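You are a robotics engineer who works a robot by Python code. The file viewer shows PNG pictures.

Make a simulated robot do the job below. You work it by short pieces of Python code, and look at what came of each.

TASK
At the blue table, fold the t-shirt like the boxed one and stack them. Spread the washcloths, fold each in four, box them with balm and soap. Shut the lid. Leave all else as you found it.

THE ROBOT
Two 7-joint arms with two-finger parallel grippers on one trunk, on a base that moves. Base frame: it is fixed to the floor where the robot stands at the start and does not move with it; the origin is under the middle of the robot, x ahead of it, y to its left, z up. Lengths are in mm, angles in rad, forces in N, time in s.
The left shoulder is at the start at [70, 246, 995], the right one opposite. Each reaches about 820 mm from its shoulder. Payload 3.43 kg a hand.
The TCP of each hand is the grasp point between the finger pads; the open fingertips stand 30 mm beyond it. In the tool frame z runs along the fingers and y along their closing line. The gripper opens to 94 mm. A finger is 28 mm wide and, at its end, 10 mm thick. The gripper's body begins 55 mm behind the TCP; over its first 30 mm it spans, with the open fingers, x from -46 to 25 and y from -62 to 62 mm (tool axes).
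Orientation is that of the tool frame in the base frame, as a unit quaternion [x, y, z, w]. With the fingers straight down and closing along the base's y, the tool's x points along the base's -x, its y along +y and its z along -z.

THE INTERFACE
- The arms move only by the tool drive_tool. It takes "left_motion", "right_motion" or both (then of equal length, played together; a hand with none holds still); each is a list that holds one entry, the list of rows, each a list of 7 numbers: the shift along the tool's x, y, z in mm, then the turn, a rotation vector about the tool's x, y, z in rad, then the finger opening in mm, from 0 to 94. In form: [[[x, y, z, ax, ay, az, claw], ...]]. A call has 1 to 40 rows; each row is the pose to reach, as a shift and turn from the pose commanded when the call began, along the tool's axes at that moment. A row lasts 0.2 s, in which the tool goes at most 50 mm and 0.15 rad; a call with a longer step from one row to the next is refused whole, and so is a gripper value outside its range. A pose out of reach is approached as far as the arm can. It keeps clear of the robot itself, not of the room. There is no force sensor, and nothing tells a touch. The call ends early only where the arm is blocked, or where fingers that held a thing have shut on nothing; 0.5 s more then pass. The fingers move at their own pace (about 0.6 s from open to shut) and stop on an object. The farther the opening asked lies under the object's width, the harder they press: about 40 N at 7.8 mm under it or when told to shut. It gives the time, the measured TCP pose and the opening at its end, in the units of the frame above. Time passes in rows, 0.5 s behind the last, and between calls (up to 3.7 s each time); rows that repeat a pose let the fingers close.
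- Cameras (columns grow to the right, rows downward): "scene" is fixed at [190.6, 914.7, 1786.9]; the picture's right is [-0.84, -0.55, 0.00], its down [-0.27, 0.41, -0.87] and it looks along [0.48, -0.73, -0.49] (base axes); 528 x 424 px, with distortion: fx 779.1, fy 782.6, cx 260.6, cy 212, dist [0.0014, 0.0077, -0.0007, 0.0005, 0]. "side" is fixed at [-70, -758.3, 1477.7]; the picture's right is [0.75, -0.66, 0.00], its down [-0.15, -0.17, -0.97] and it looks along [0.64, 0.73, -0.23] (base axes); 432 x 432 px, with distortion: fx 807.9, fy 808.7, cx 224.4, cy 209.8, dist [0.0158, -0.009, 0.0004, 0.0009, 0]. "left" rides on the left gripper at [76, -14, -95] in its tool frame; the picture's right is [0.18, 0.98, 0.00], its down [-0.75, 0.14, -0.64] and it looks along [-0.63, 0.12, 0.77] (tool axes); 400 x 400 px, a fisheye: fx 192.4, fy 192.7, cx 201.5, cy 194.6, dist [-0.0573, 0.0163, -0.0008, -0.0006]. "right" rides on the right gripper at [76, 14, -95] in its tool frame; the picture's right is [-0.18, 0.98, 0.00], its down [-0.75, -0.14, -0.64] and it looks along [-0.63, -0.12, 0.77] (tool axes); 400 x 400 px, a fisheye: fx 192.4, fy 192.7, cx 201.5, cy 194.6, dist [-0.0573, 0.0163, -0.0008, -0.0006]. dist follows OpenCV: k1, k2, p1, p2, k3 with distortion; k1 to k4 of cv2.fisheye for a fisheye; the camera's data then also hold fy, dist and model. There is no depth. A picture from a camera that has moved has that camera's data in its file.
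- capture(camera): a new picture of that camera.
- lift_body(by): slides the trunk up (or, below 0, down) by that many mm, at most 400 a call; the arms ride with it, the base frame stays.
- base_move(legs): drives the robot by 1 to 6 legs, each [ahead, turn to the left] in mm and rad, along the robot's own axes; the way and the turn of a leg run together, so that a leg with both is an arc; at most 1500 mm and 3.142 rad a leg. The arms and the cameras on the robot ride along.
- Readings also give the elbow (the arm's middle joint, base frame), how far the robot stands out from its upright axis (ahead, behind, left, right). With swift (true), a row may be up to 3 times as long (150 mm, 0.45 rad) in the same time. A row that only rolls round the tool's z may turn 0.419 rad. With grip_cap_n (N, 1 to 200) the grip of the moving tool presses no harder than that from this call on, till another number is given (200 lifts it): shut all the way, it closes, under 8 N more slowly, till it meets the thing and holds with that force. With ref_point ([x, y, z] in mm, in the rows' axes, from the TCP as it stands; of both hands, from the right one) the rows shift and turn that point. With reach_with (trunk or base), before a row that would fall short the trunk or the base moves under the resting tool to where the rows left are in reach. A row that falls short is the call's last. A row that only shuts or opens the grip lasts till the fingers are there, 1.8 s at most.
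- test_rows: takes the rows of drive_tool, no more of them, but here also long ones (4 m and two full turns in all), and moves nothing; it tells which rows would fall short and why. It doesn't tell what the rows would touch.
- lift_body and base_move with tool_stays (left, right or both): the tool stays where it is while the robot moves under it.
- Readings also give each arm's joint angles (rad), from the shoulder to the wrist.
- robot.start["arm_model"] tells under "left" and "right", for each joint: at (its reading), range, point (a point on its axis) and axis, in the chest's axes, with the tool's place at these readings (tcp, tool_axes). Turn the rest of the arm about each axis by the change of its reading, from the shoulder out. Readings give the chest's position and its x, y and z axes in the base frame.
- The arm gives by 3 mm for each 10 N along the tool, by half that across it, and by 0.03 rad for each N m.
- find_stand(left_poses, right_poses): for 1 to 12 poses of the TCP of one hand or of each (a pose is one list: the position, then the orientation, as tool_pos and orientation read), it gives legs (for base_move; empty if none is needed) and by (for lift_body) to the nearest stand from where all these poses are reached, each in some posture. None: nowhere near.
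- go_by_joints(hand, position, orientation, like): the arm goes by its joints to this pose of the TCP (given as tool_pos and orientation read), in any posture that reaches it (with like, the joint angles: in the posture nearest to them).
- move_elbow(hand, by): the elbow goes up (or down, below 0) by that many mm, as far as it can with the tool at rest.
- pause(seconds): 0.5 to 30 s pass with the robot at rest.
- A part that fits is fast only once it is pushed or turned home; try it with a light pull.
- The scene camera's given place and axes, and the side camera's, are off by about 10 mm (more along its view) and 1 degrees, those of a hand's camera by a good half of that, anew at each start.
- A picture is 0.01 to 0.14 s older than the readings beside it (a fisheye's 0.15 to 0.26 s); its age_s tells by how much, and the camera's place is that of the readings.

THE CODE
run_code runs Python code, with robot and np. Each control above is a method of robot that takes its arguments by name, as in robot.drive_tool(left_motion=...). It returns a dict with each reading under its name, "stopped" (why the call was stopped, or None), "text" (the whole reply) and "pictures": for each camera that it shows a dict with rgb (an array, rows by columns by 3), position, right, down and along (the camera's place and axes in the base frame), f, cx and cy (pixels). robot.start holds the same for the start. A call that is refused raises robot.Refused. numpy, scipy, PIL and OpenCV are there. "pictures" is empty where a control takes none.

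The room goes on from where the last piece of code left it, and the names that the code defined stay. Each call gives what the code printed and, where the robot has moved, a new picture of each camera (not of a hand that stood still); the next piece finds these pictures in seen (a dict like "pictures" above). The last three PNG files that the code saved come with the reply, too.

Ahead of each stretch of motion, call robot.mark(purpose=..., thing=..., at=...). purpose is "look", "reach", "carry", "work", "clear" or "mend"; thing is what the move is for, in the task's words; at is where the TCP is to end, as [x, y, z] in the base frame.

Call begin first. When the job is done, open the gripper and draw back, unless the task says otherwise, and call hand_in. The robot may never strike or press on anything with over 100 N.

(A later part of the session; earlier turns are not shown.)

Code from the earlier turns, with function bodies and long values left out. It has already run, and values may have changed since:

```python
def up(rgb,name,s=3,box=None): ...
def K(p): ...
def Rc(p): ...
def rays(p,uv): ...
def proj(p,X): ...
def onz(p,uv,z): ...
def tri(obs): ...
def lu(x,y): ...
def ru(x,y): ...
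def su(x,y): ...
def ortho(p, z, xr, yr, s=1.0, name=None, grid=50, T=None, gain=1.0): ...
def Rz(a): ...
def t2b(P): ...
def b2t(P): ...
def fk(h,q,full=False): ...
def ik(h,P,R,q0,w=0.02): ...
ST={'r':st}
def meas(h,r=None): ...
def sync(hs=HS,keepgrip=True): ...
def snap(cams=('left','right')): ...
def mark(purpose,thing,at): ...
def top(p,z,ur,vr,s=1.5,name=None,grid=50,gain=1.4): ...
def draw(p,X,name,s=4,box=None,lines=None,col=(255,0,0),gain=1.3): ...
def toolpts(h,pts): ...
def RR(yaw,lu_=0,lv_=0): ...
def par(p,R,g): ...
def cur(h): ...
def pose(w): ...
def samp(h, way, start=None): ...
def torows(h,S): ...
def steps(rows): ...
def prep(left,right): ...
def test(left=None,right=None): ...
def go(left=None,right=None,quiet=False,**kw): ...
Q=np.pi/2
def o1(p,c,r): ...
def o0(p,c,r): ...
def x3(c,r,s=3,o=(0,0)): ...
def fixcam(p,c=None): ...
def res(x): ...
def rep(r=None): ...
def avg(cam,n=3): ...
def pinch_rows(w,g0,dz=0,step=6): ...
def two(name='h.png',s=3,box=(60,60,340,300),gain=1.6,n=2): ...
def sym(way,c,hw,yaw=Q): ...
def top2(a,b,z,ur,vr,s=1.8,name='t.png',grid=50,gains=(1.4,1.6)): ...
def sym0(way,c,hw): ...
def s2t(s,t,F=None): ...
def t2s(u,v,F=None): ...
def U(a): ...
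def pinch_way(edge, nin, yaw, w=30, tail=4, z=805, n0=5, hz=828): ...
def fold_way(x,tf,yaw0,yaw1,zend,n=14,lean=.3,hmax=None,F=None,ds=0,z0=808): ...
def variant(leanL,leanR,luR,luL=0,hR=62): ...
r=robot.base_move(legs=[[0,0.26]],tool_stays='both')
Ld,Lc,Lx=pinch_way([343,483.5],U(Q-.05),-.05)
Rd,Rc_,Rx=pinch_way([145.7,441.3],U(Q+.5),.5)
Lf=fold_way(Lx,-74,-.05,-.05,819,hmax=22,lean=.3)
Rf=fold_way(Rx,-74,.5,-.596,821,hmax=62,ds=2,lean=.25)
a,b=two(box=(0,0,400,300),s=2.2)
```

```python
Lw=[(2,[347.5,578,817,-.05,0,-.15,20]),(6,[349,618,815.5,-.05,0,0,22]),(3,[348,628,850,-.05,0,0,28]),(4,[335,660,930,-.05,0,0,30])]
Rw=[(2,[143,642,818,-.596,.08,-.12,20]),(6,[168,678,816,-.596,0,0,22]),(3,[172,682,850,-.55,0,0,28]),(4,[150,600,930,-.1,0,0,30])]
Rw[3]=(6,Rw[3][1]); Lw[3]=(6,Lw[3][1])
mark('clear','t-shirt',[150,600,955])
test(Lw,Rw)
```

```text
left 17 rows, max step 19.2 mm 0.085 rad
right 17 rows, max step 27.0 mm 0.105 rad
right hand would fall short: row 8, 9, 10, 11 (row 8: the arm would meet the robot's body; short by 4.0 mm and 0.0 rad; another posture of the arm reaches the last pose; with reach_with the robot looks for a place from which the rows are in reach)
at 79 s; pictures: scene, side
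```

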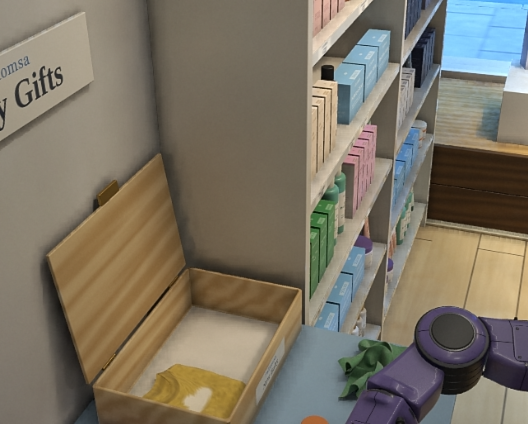

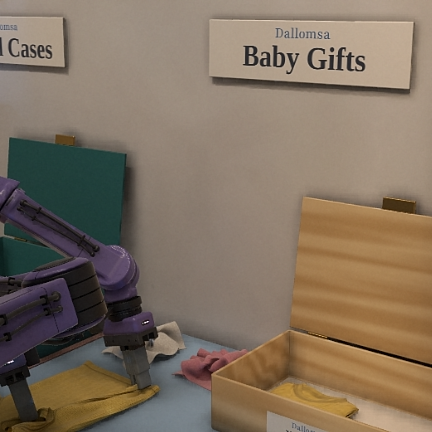

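```python
Lw=[(2,[347.5,578,817,-.05,0,-.15,20]),(6,[349,618,815.5,-.05,0,0,22]),(3,[350,632,850,-.05,0,0,28]),(7,[270,770,940,-.2,0,0,30])]
Rw=[(2,[143,642,818.5,-.596,.13,-.1,20]),(6,[166,676,817,-.596,.13,.05,22]),(3,[165,672,850,-.55,.13,.05,28]),(7,[215,575,940,-.05,0,0,30])]
test(Lw,Rw)
```

```text
left 18 rows, max step 36.3 mm 0.085 rad
right 18 rows, max step 28.1 mm 0.105 rad
every row is in reach
at 79 s; pictures: scene, side
```

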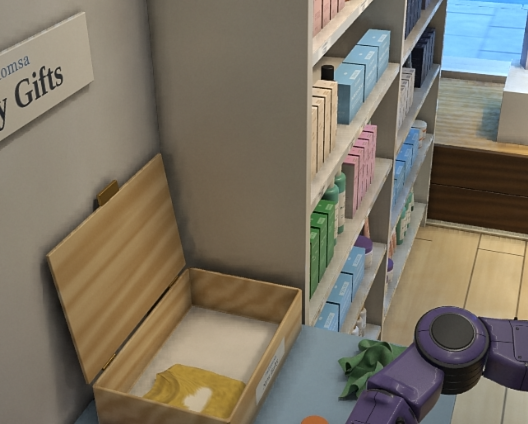

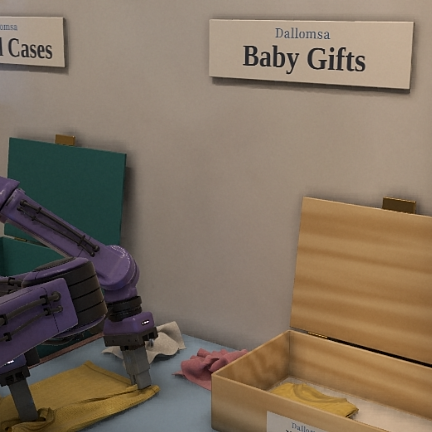

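```python
go(Lw,Rw)
a,b=avg('left'),avg('right'); top2(a,b,811,(-10,440),(420,870),2)
d=avg('side',4); draw(d,None,'d.png',7,(0,325,200,432),gain=1.5)
```

```text
t 82.9 stopped None base [117.0, 265.7, -0.14] chest z 1124.3
  left tip [270.  770.  939.7] err [ 0.1  0.1 -0.3] rerr 0.006 g 29.8 q [2.77, 1.0, 0.24, 2.01, -0.74, -1.41, 1.09]
  right tip [215.  574.9 939.9] err [ 0.  -0.2 -0.1] rerr 0.005 g 29.1 q [1.64, -0.15, 1.58, 1.19, -0.87, -1.94, 1.66]
at 83 s; pictures: scene, right, left, side, t.png, d.png
```

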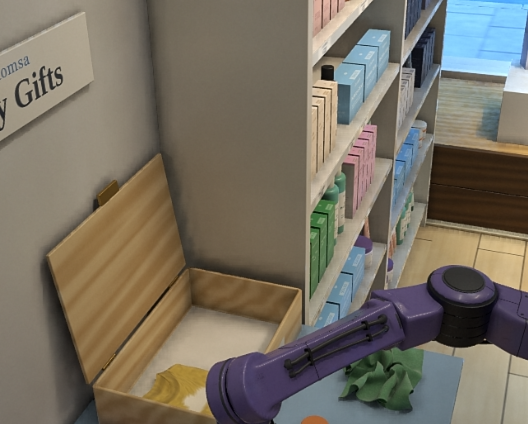

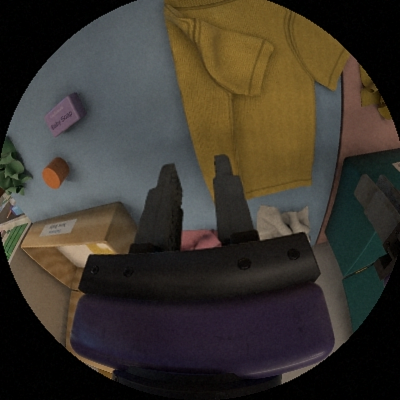

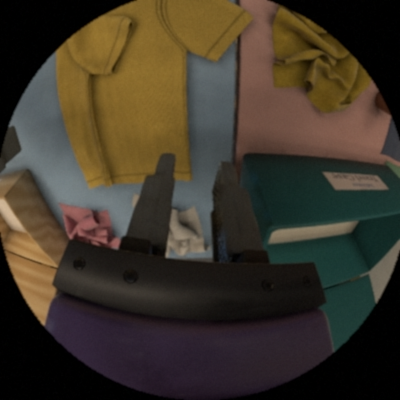

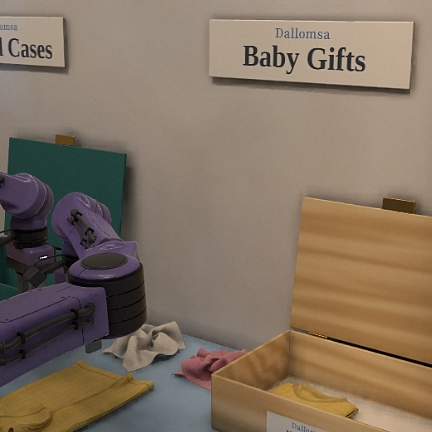

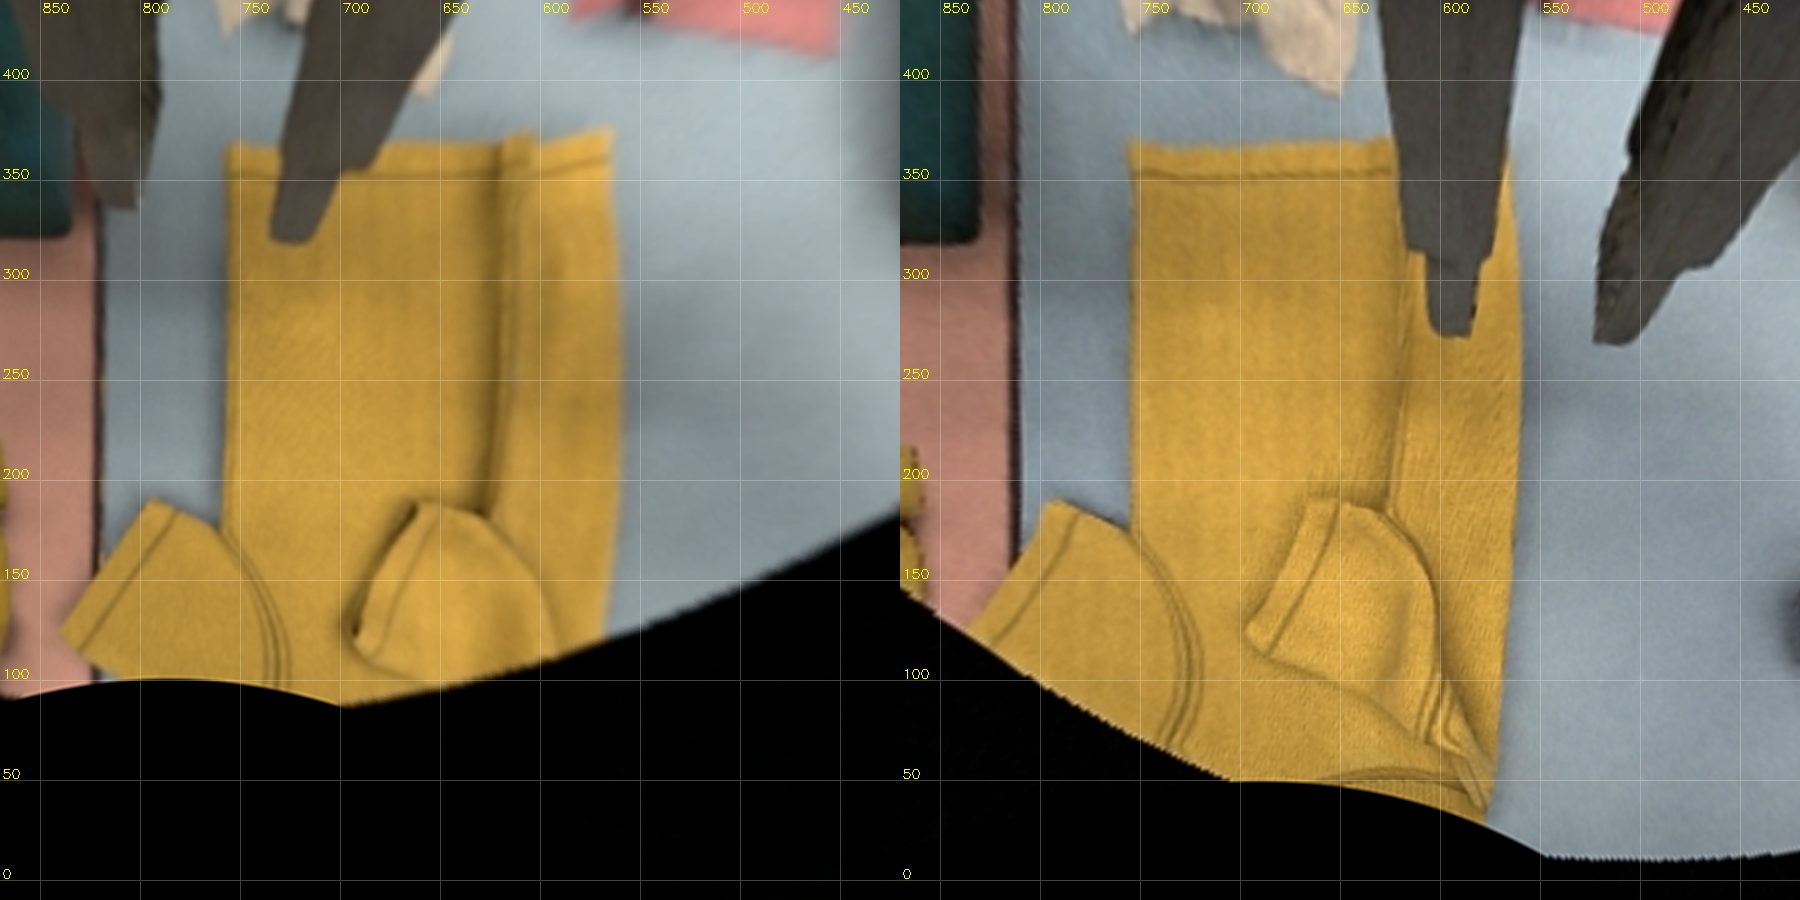

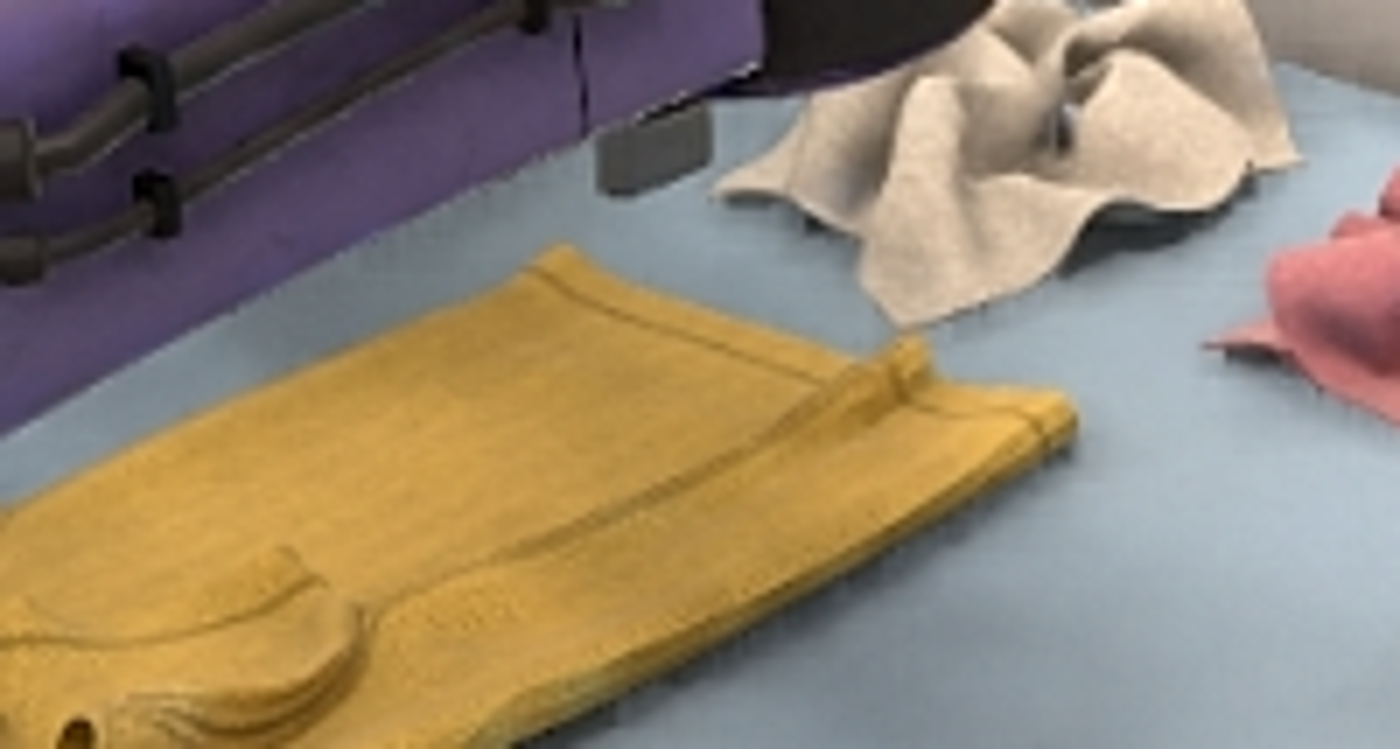

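```python
mark('reach','t-shirt',[150,800,900])
r=robot.base_move(legs=[[0,0.69]],tool_stays='both'); ST['r']=r; rep(); sync()
Lw=[(7,[140,785,890,-.45,0,0,30])]; Rw=[(3,[290,580,925,0,0,0,30]),(5,[345,690,885,0,0,0,30])]
test(Lw,Rw)
```

```text
t 89.6 stopped None base [113.6, 261.1, 0.587] chest z 1124.1
  left tip [264.1 787.9 940.3] err [-5.8 17.8  0.3] rerr 0.039 g 29.8 q [2.04, -0.01, 0.92, 1.14, -0.4, -1.5, 0.77]
  right tip [215.7 591.4 939.8] err [ 0.7 16.4 -0.2] rerr 0.035 g 29.1 q [1.74, 0.94, 1.47, 2.03, -0.86, -1.89, 2.08]
left 8 rows, max step 28.5 mm 0.061 rad
right 8 rows, max step 36.4 mm 0.007 rad
every row is in reach
at 90 s; pictures: scene, right, left, side
```

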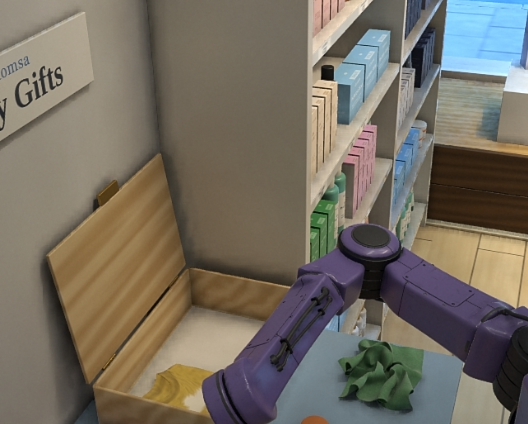

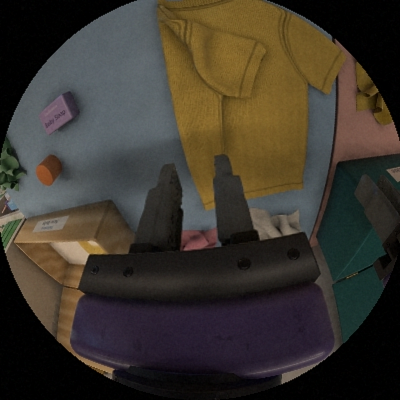

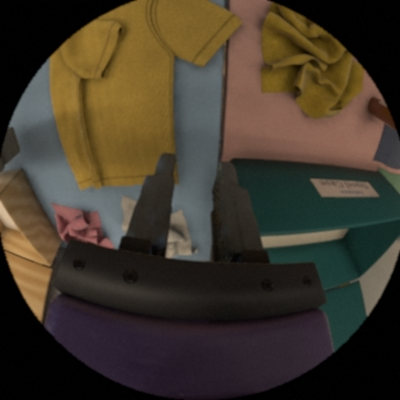

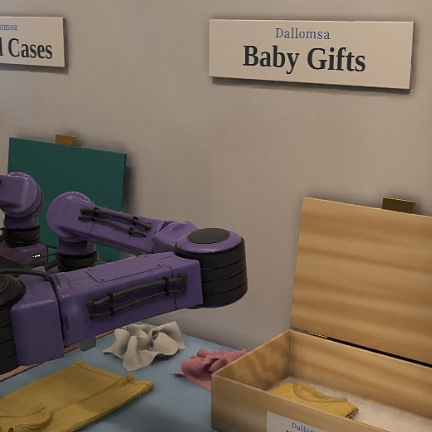

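```python
go(Lw,Rw)
a,b=avg('left',4),avg('right',4)
top(a,808,(-10,260),(520,900),3.4,'l.png',25); top(b,806,(200,440),(520,850),3.6,'r.png',25,1.7);
```

```text
t 91.6 stopped None base [113.6, 261.0, 0.585] chest z 1123.7
  left tip [140.2 785.  889.9] err [ 0.1  0.  -0.1] rerr 0.004 g 29.8 q [2.18, 0.23, 0.89, 1.81, -0.7, -1.18, 0.71]
  right tip [344.8 690.3 884.5] err [-0.1  0.3 -0.5] rerr 0.005 g 29.1 q [1.57, 0.45, 1.5, 1.23, -0.97, -1.82, 1.71]
at 92 s; pictures: scene, right, left, side, l.png, r.png
```

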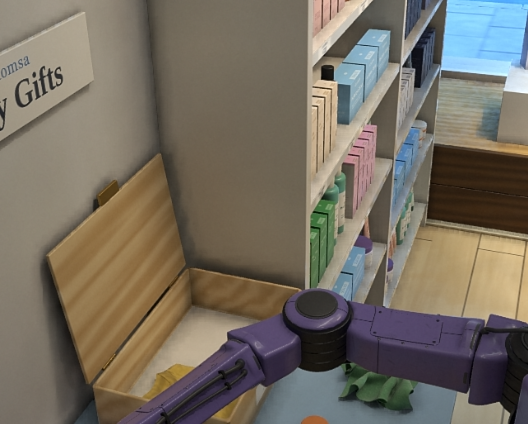

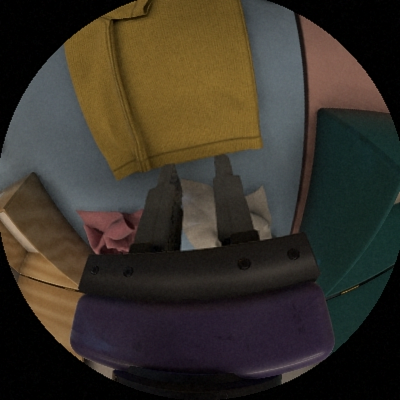

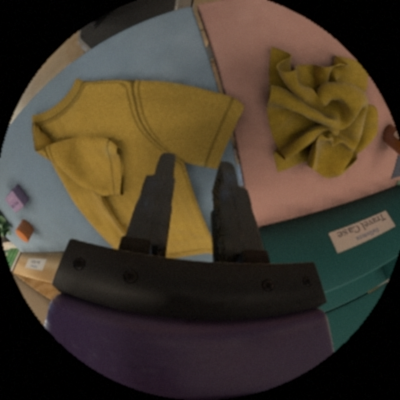

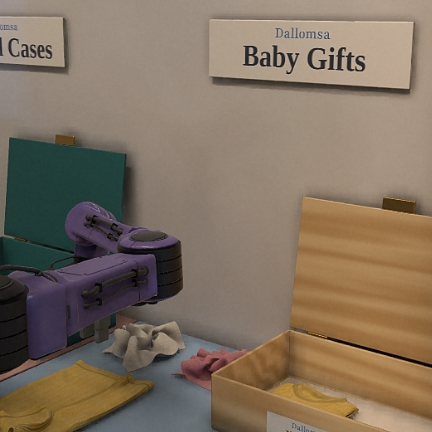

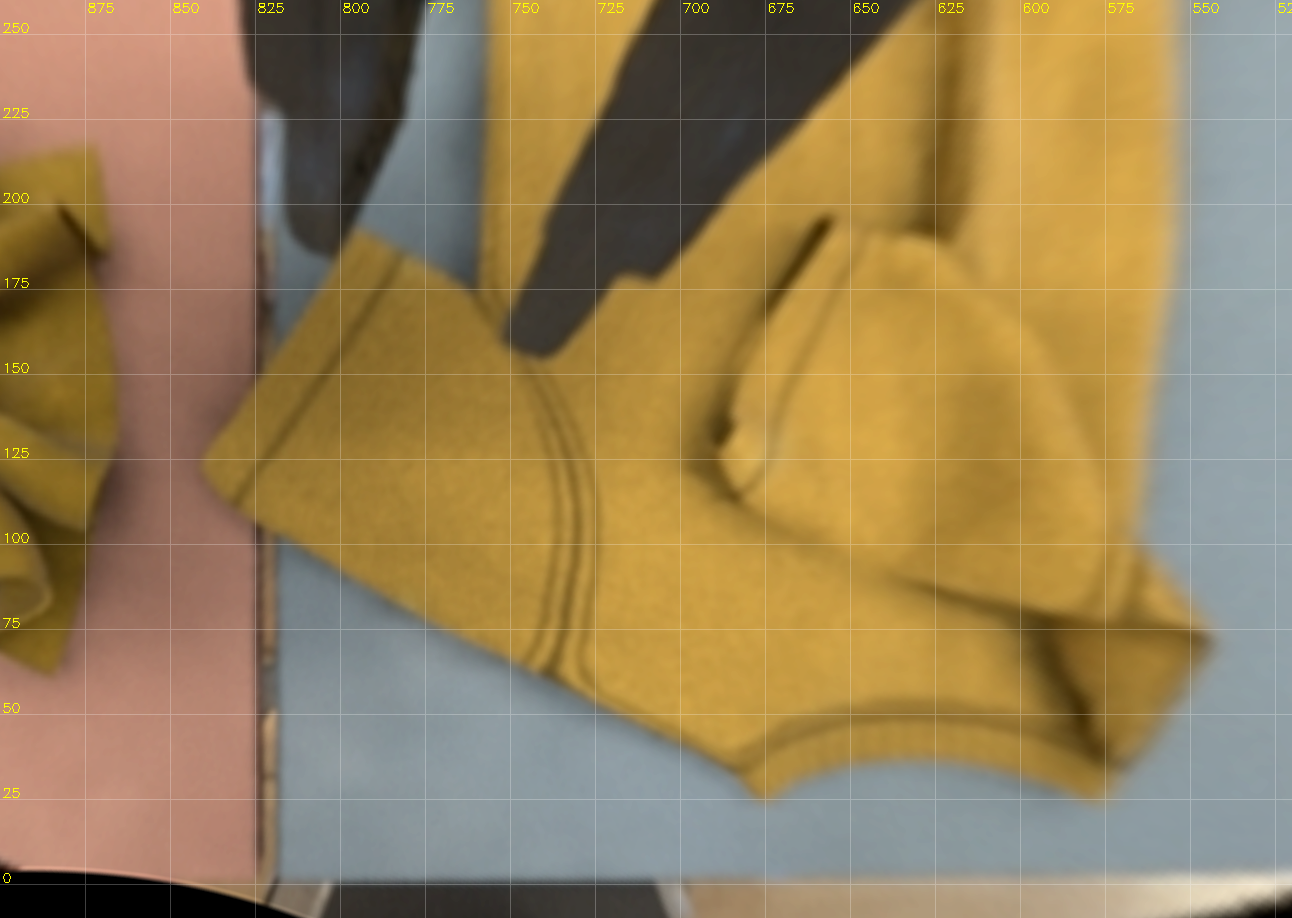

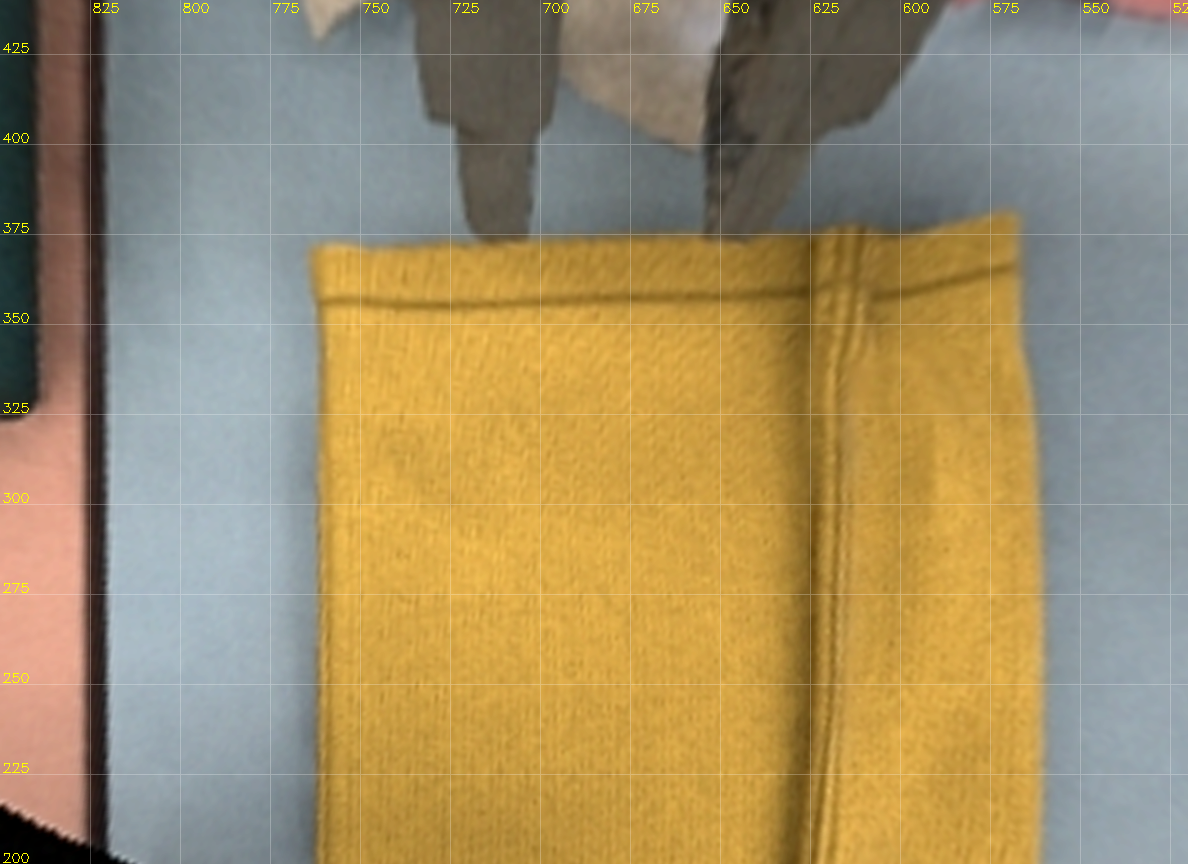

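```python
SH={'o':np.array([24,626.5]),'a':0.003}
Ld,Lc,Lx=pinch_way([163,814.3],U(-Q-.57),-.57); Rd,Rc_,Rx=pinch_way([346,760],U(-Q),0,w=25,tail=4)
Lf=fold_way(Lx,86,-.57,.57,834,hmax=52,ds=2,lean=.25); Lf[:,4]+=.15*np.minimum(np.arange(1,15)/6,1)
Rf=fold_way(Rx,87,0,0,819,hmax=17,lean=.3)
print(Lf[-1],Rf[-1])
A=np.vstack([samp('left',Ld),Lc]); B=np.vstack([samp('right',Rd),Rc_])
test(np.vstack([A,Lf]),np.vstack([B,Rf]))
```

```text
[147.1 640.1 834.    0.6   0.1   0.2   0. ] [346.1 697.9 819.    0.   -0.    0.3   0. ]
left 29 rows, max step 21.9 mm 0.107 rad
right 29 rows, max step 21.6 mm 0.028 rad
every row is in reach
at 92 s; pictures: scene, side
```

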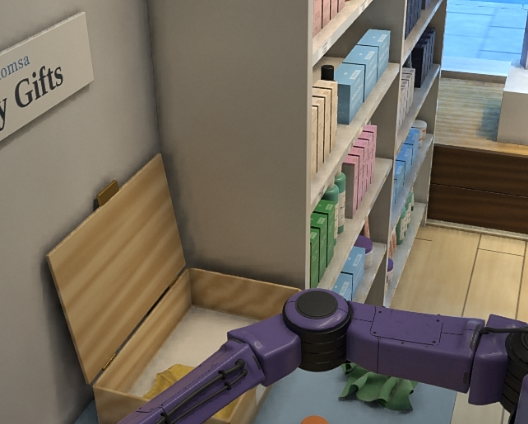

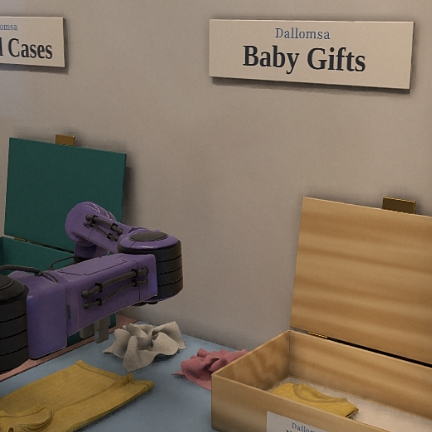

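```python
mark('reach','t-shirt',[146,788,830])
go(A,B)
two('h0.png')
if min(meas('left')[2],meas('right')[2])>2:
    mark('work','t-shirt',[147,640,858])
    go(Lf,Rf)
    a,b=two(box=(0,0,400,300),s=2.2); top2(a,b,813,(-10,440),(420,870),2)
```

```text
t 94.7 stopped None base [113.7, 261.1, 0.585] chest z 1124.2
  left tip [145.8 787.9 807.4] err [-0.1  0.4  2.3] rerr 0.005 g 3.4 q [1.99, 0.17, 0.82, 1.73, -0.89, -1.04, 0.59]
  right tip [345.6 733.8 807.3] err [-0.5  0.7  2.2] rerr 0.008 g 3.4 q [1.44, 0.26, 1.46, 0.99, -1.1, -1.65, 1.6]
t 98.7 stopped None base [113.6, 261.1, 0.585] chest z 1124.3
  left tip [146.9 639.5 833.4] err [-0.2 -0.4 -0.5] rerr 0.005 g 3.3 q [1.85, -0.23, 1.12, 1.54, -1.03, -1.53, 2.36]
  right tip [346.1 697.9 819.1] err [-0.   0.   0.1] rerr 0.005 g 3.4 q [1.38, 0.61, 1.57, 1.35, -1.17, -1.38, 1.46]
at 99 s; pictures: scene, right, left, side, h0.png, h.png, t.png
```

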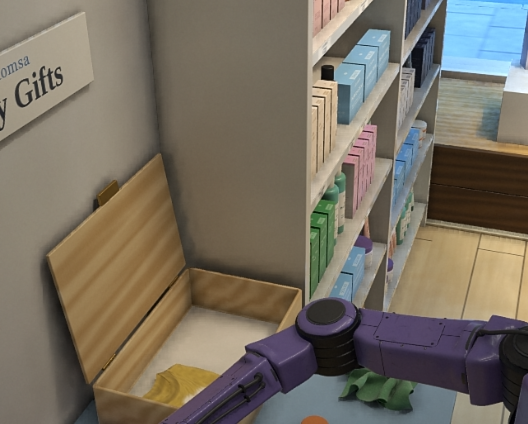

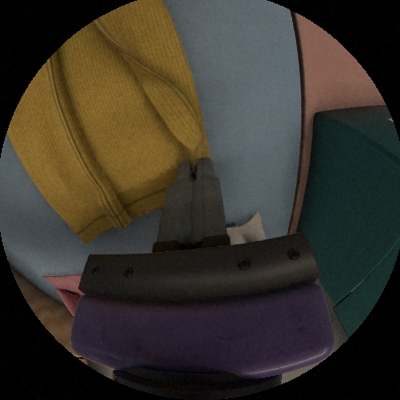

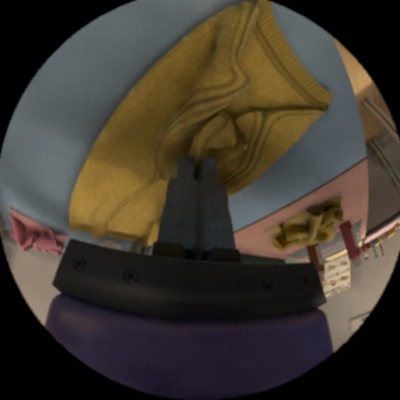

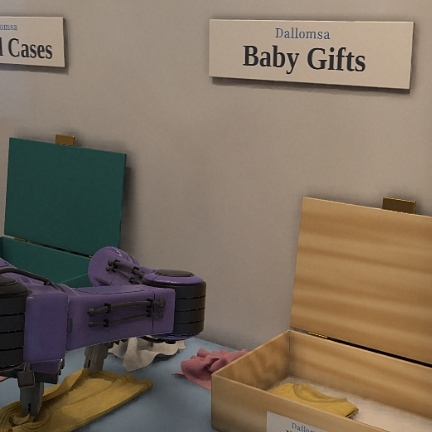

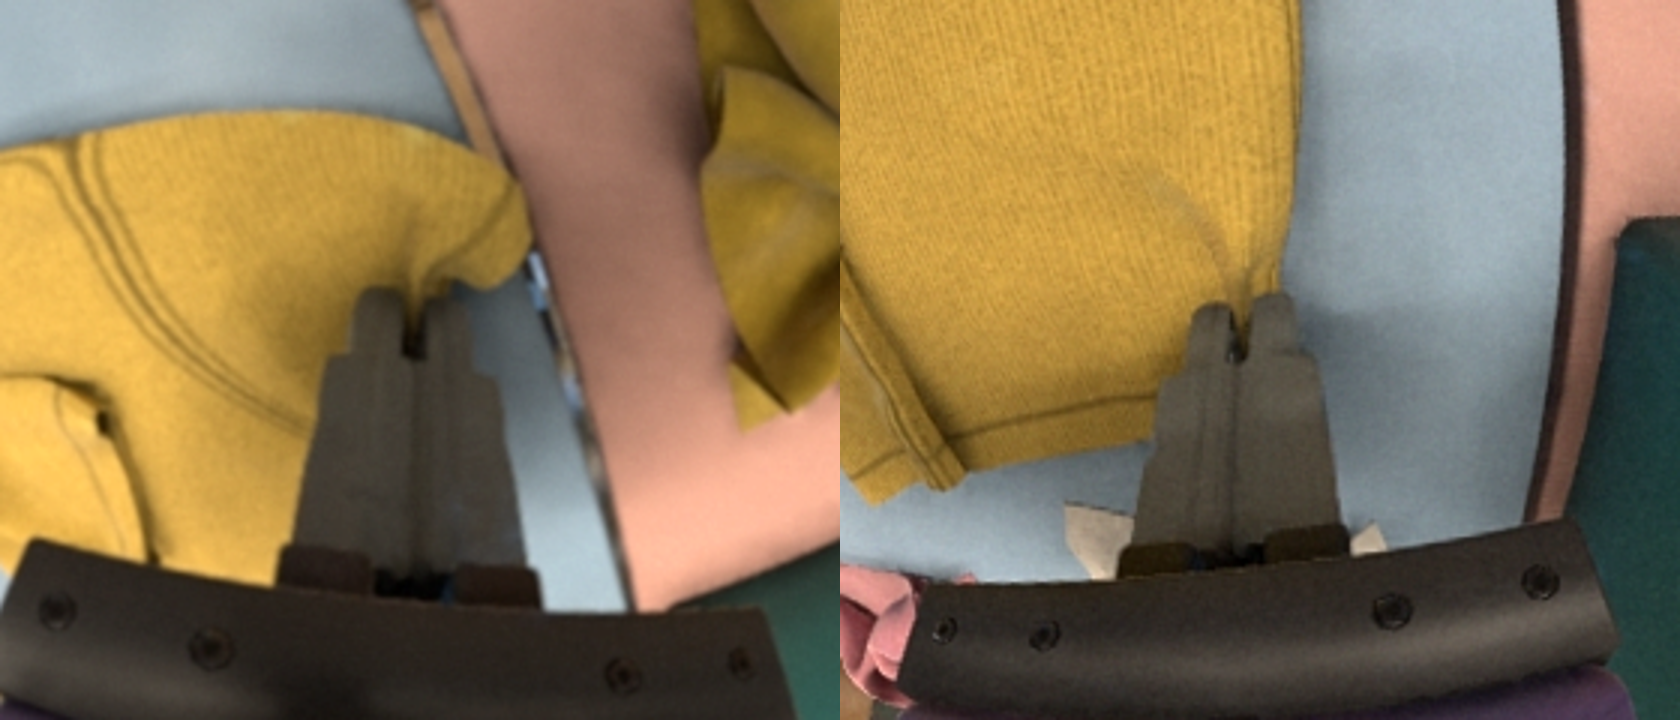

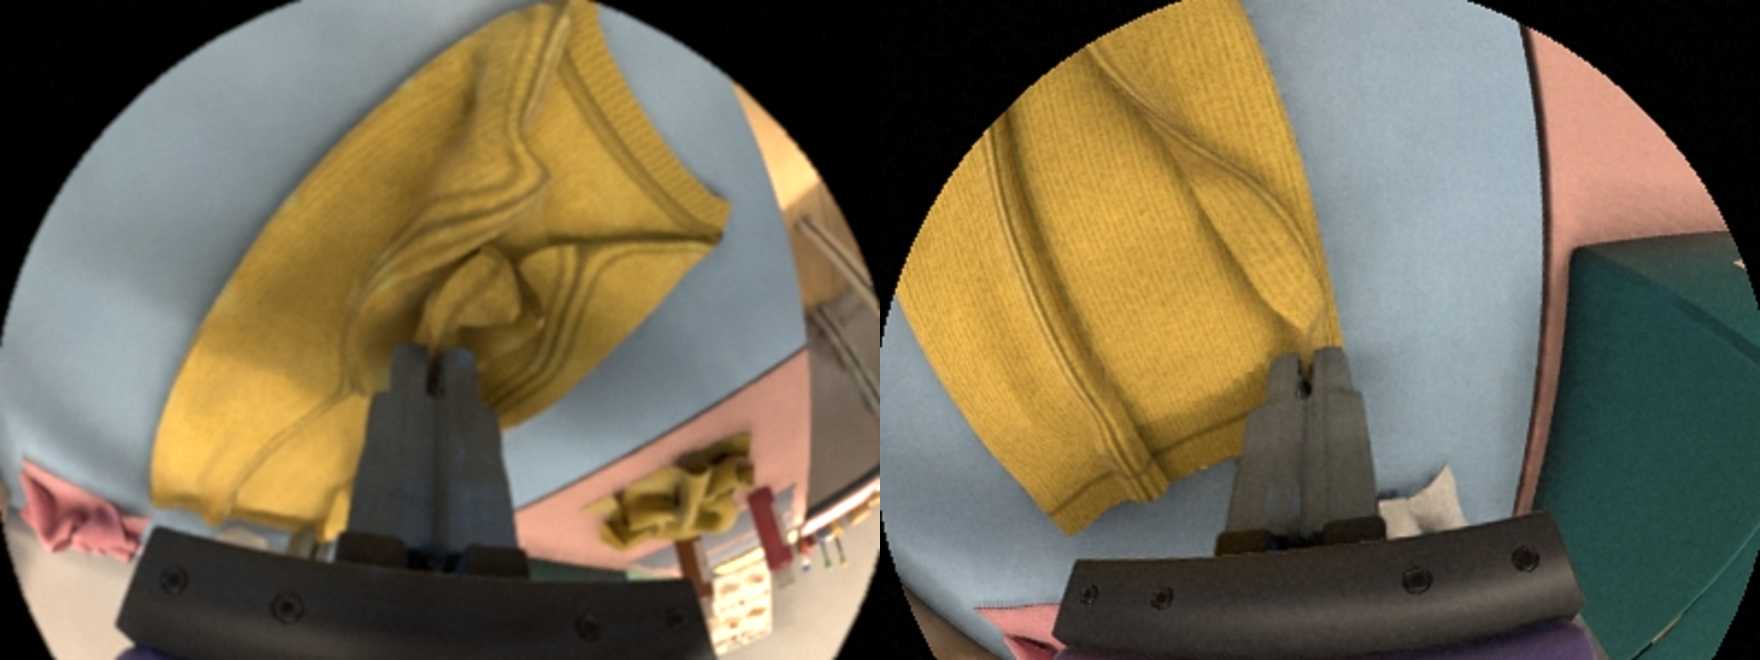

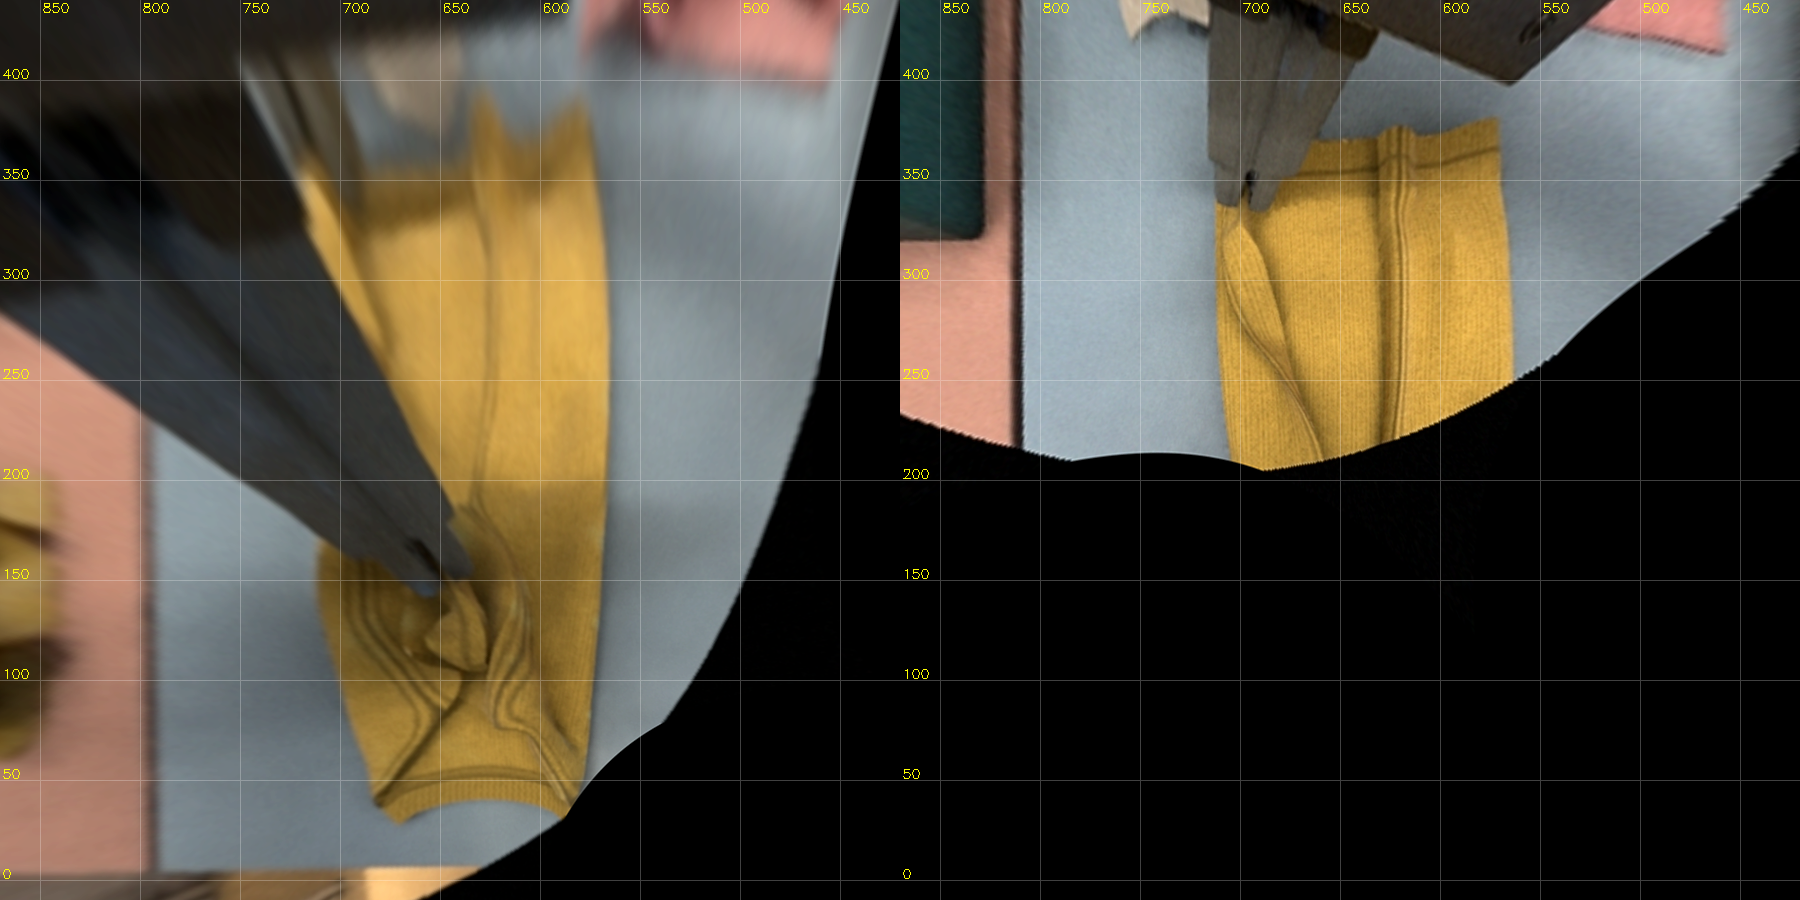

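```python
Lw=[(3,[161,625,833,.5,.2,.18,0]),(2,[165,618,831,.5,.2,.1,20]),(5,[183,592,829.5,.5,.2,0,22]),(3,[180,590,865,.45,.2,0,28]),(8,[130,705,940,0,0,0,30])]
Rw=[(3,[346,697,819,0,0,.28,0]),(2,[346,690,817.5,0,0,.15,20]),(5,[346,657,816.5,0,0,0,22]),(3,[346,645,855,0,0,0,28]),(8,[265,520,940,0,0,0,30])]
test(Lw,Rw)
```

```text
left 21 rows, max step 25.6 mm 0.087 rad
right 21 rows, max step 29.8 mm 0.073 rad
every row is in reach
at 99 s; pictures: scene, side
```

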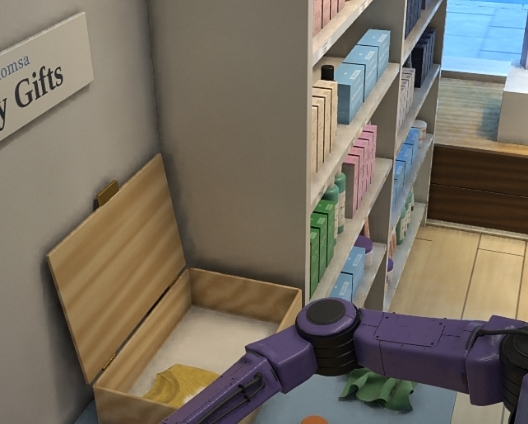

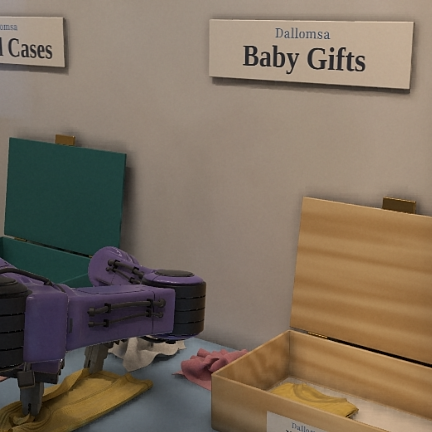

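```python
mark('clear','t-shirt',[130,705,965])
go(Lw,Rw)
a,b=avg('left',4),avg('right',4); top2(a,b,814,(-10,410),(500,790),2.8)
d=avg('side',4); draw(d,None,'d.png',7,(0,325,200,432),gain=1.5)
```

```text
t 103.3 stopped None base [113.6, 261.1, 0.585] chest z 1124.1
  left tip [130.  704.3 940.3] err [-0.1 -0.6  0.3] rerr 0.007 g 29.4 q [1.85, 0.24, 1.4, 1.76, -0.81, -1.7, 1.63]
  right tip [265.2 519.9 940.3] err [ 0.1 -0.2  0.3] rerr 0.006 g 29.4 q [1.73, 1.12, 1.48, 1.97, -0.86, -1.94, 1.84]
at 103 s; pictures: scene, right, left, side, t.png, d.png
```

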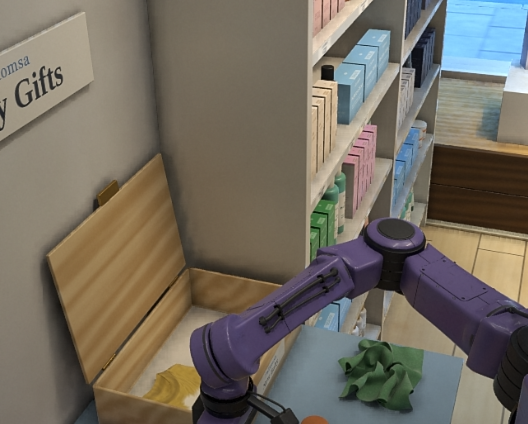

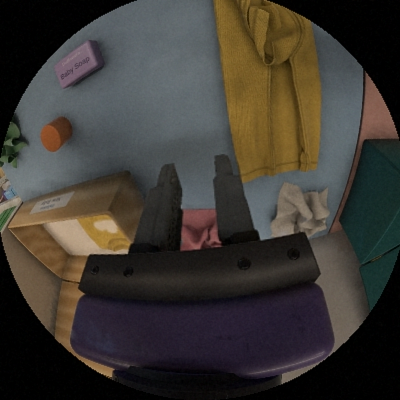

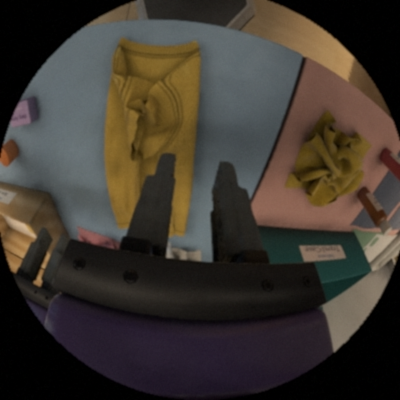

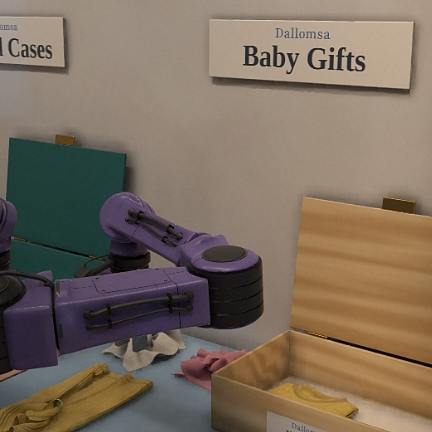

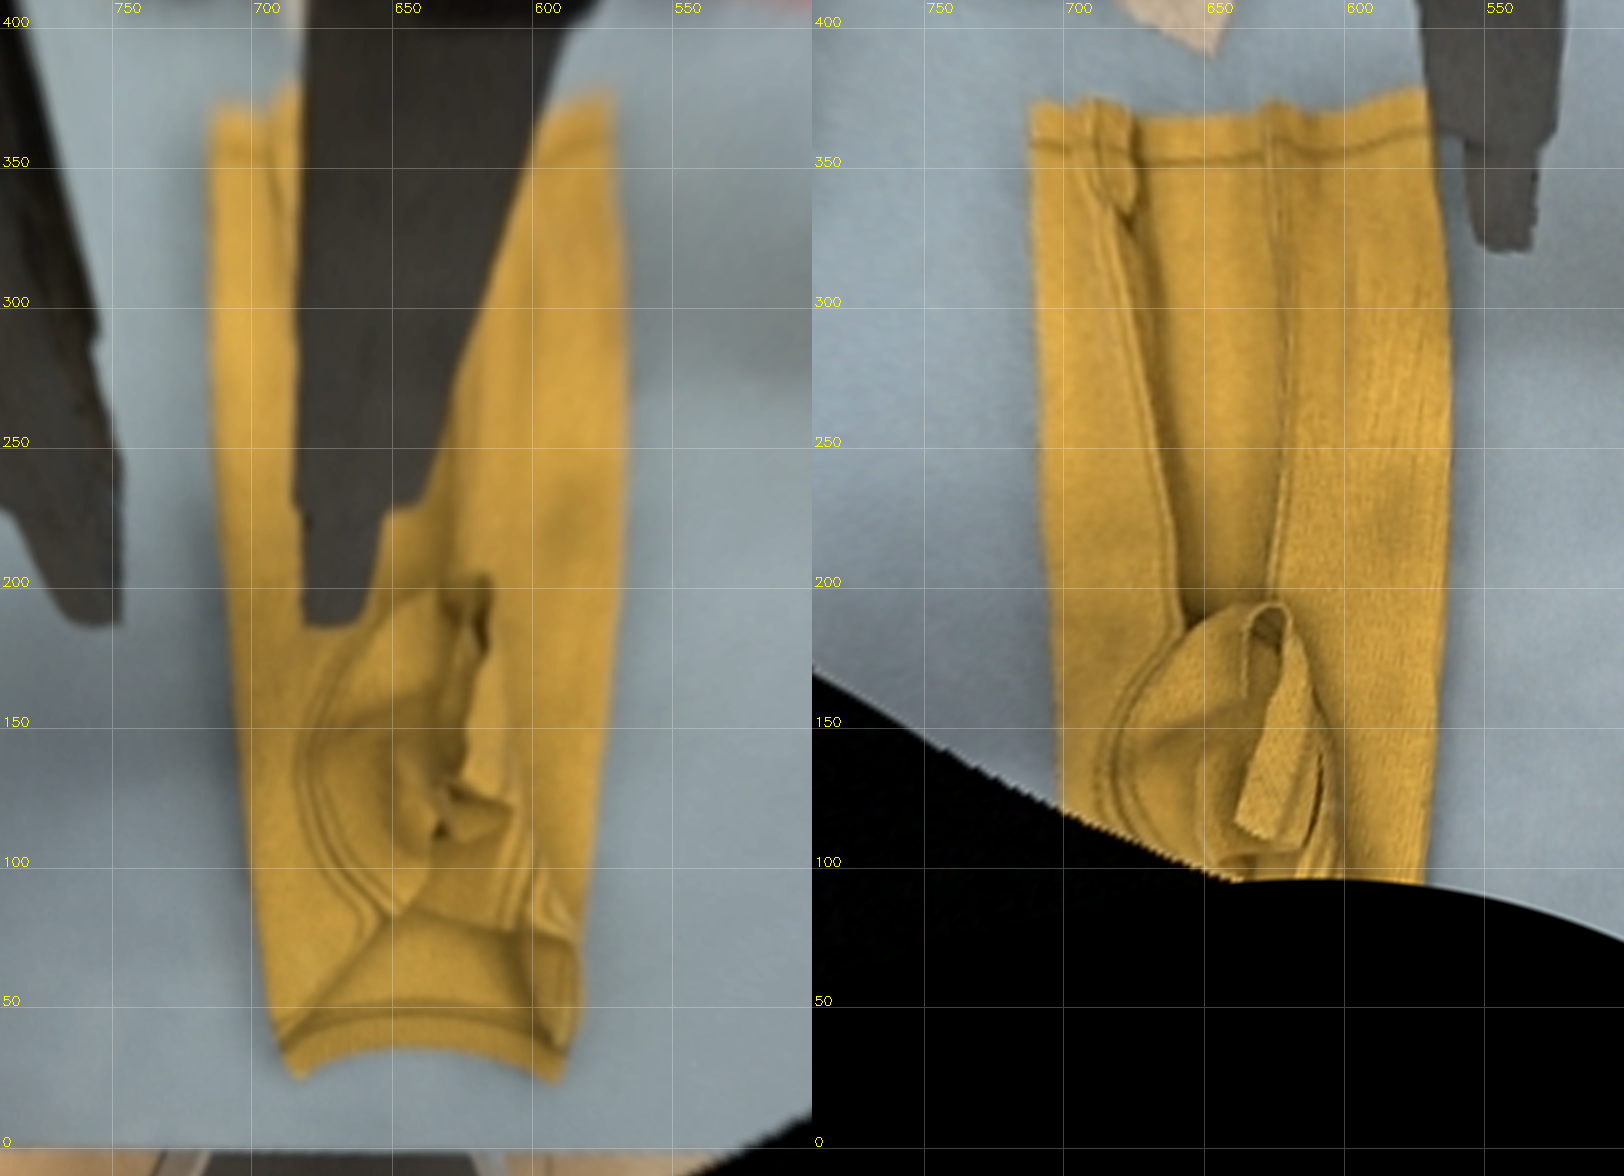

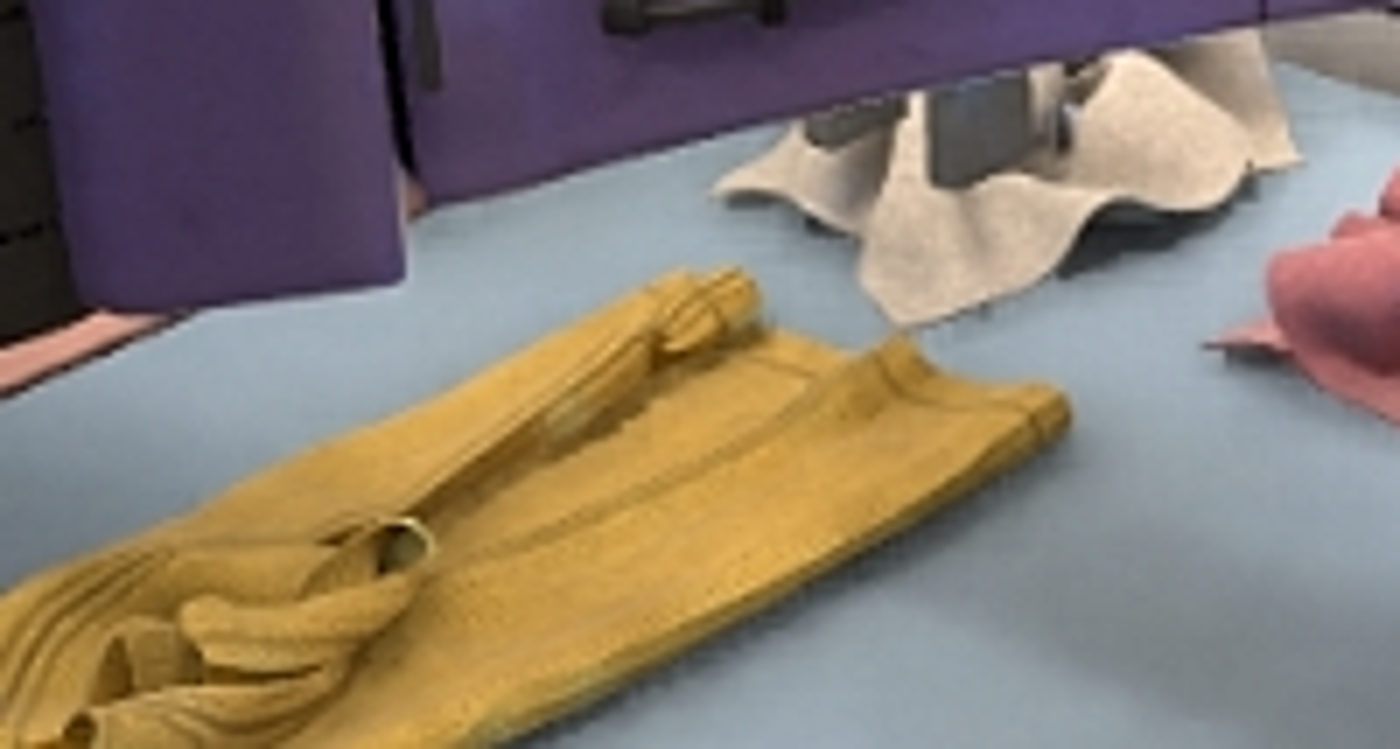

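```python
mark('reach','t-shirt',[352,696,885])
r=robot.base_move(legs=[[0,-0.36]],tool_stays='both'); ST['r']=r; rep(); sync()
Lw=[(16,[350,702,862,-Q,0,-.2,34])]; Rw=[(16,[352,580,862,Q,0,.2,34])]
test(Lw,Rw)
```

```text
t 107.4 stopped None base [116.3, 264.3, 0.22] chest z 1124.1
  left tip [130.2 703.3 940.3] err [ 0.1 -1.6  0.3] rerr 0.009 g 29.4 q [1.97, 0.73, 1.27, 2.13, -0.83, -1.67, 1.83]
  right tip [264.8 517.9 940. ] err [-0.1 -2.1  0. ] rerr 0.005 g 29.4 q [1.67, 0.5, 1.53, 1.55, -0.86, -1.93, 1.68]
left 16 rows, max step 21.8 mm 0.147 rad
right 16 rows, max step 12.2 mm 0.148 rad
every row is in reach
at 107 s; pictures: scene, side
```

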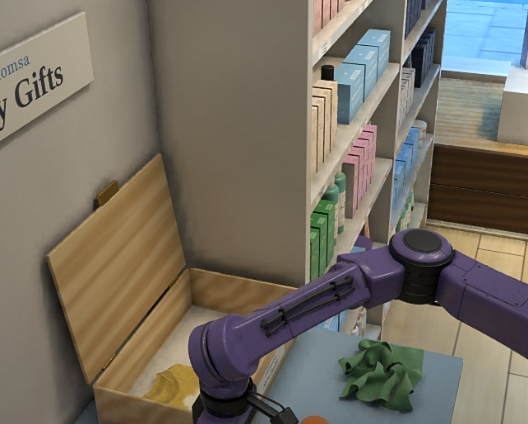

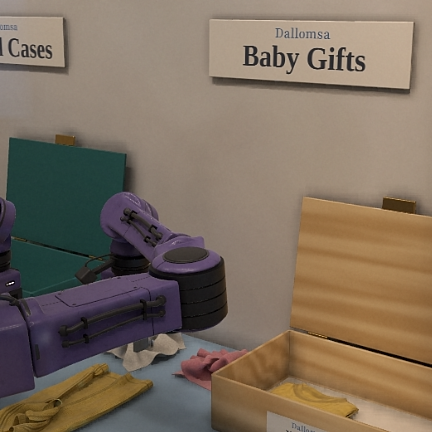

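```python
def half(lL,lR):
    out=[]
    for v0,v1,yaw,lv_ in ((696,688,-Q,-lL),(587,588,Q,lR)):
        out.append([(12,[352,v0,862,yaw,0,lv_,34]),(2,[350,v0,812,yaw,0,lv_,34]),(2,[335,v0,812,yaw,0,lv_,0]),(6,[205,(v0+v1)/2,930,yaw,.1,lv_,0]),(6,[78,v1,845,yaw,.3,lv_,0]),(3,[30,v1,840,yaw,0,lv_,20])])
    return out
for l in ((.05,.15),(.05,.25),(.08,.32)):
    print(l); test(*half(*l))
```

```text
(0.05, 0.15)
left 31 rows, max step 38.3 mm 0.194 rad
right 31 rows, max step 38.3 mm 0.196 rad
every row is in reach
(0.05, 0.25)
left 31 rows, max step 38.3 mm 0.194 rad
right 31 rows, max step 38.3 mm 0.197 rad
every row is in reach
(0.08, 0.32)
left 31 rows, max step 38.3 mm 0.194 rad
right 31 rows, max step 38.3 mm 0.199 rad
every row is in reach
at 107 s; pictures: scene, side
```

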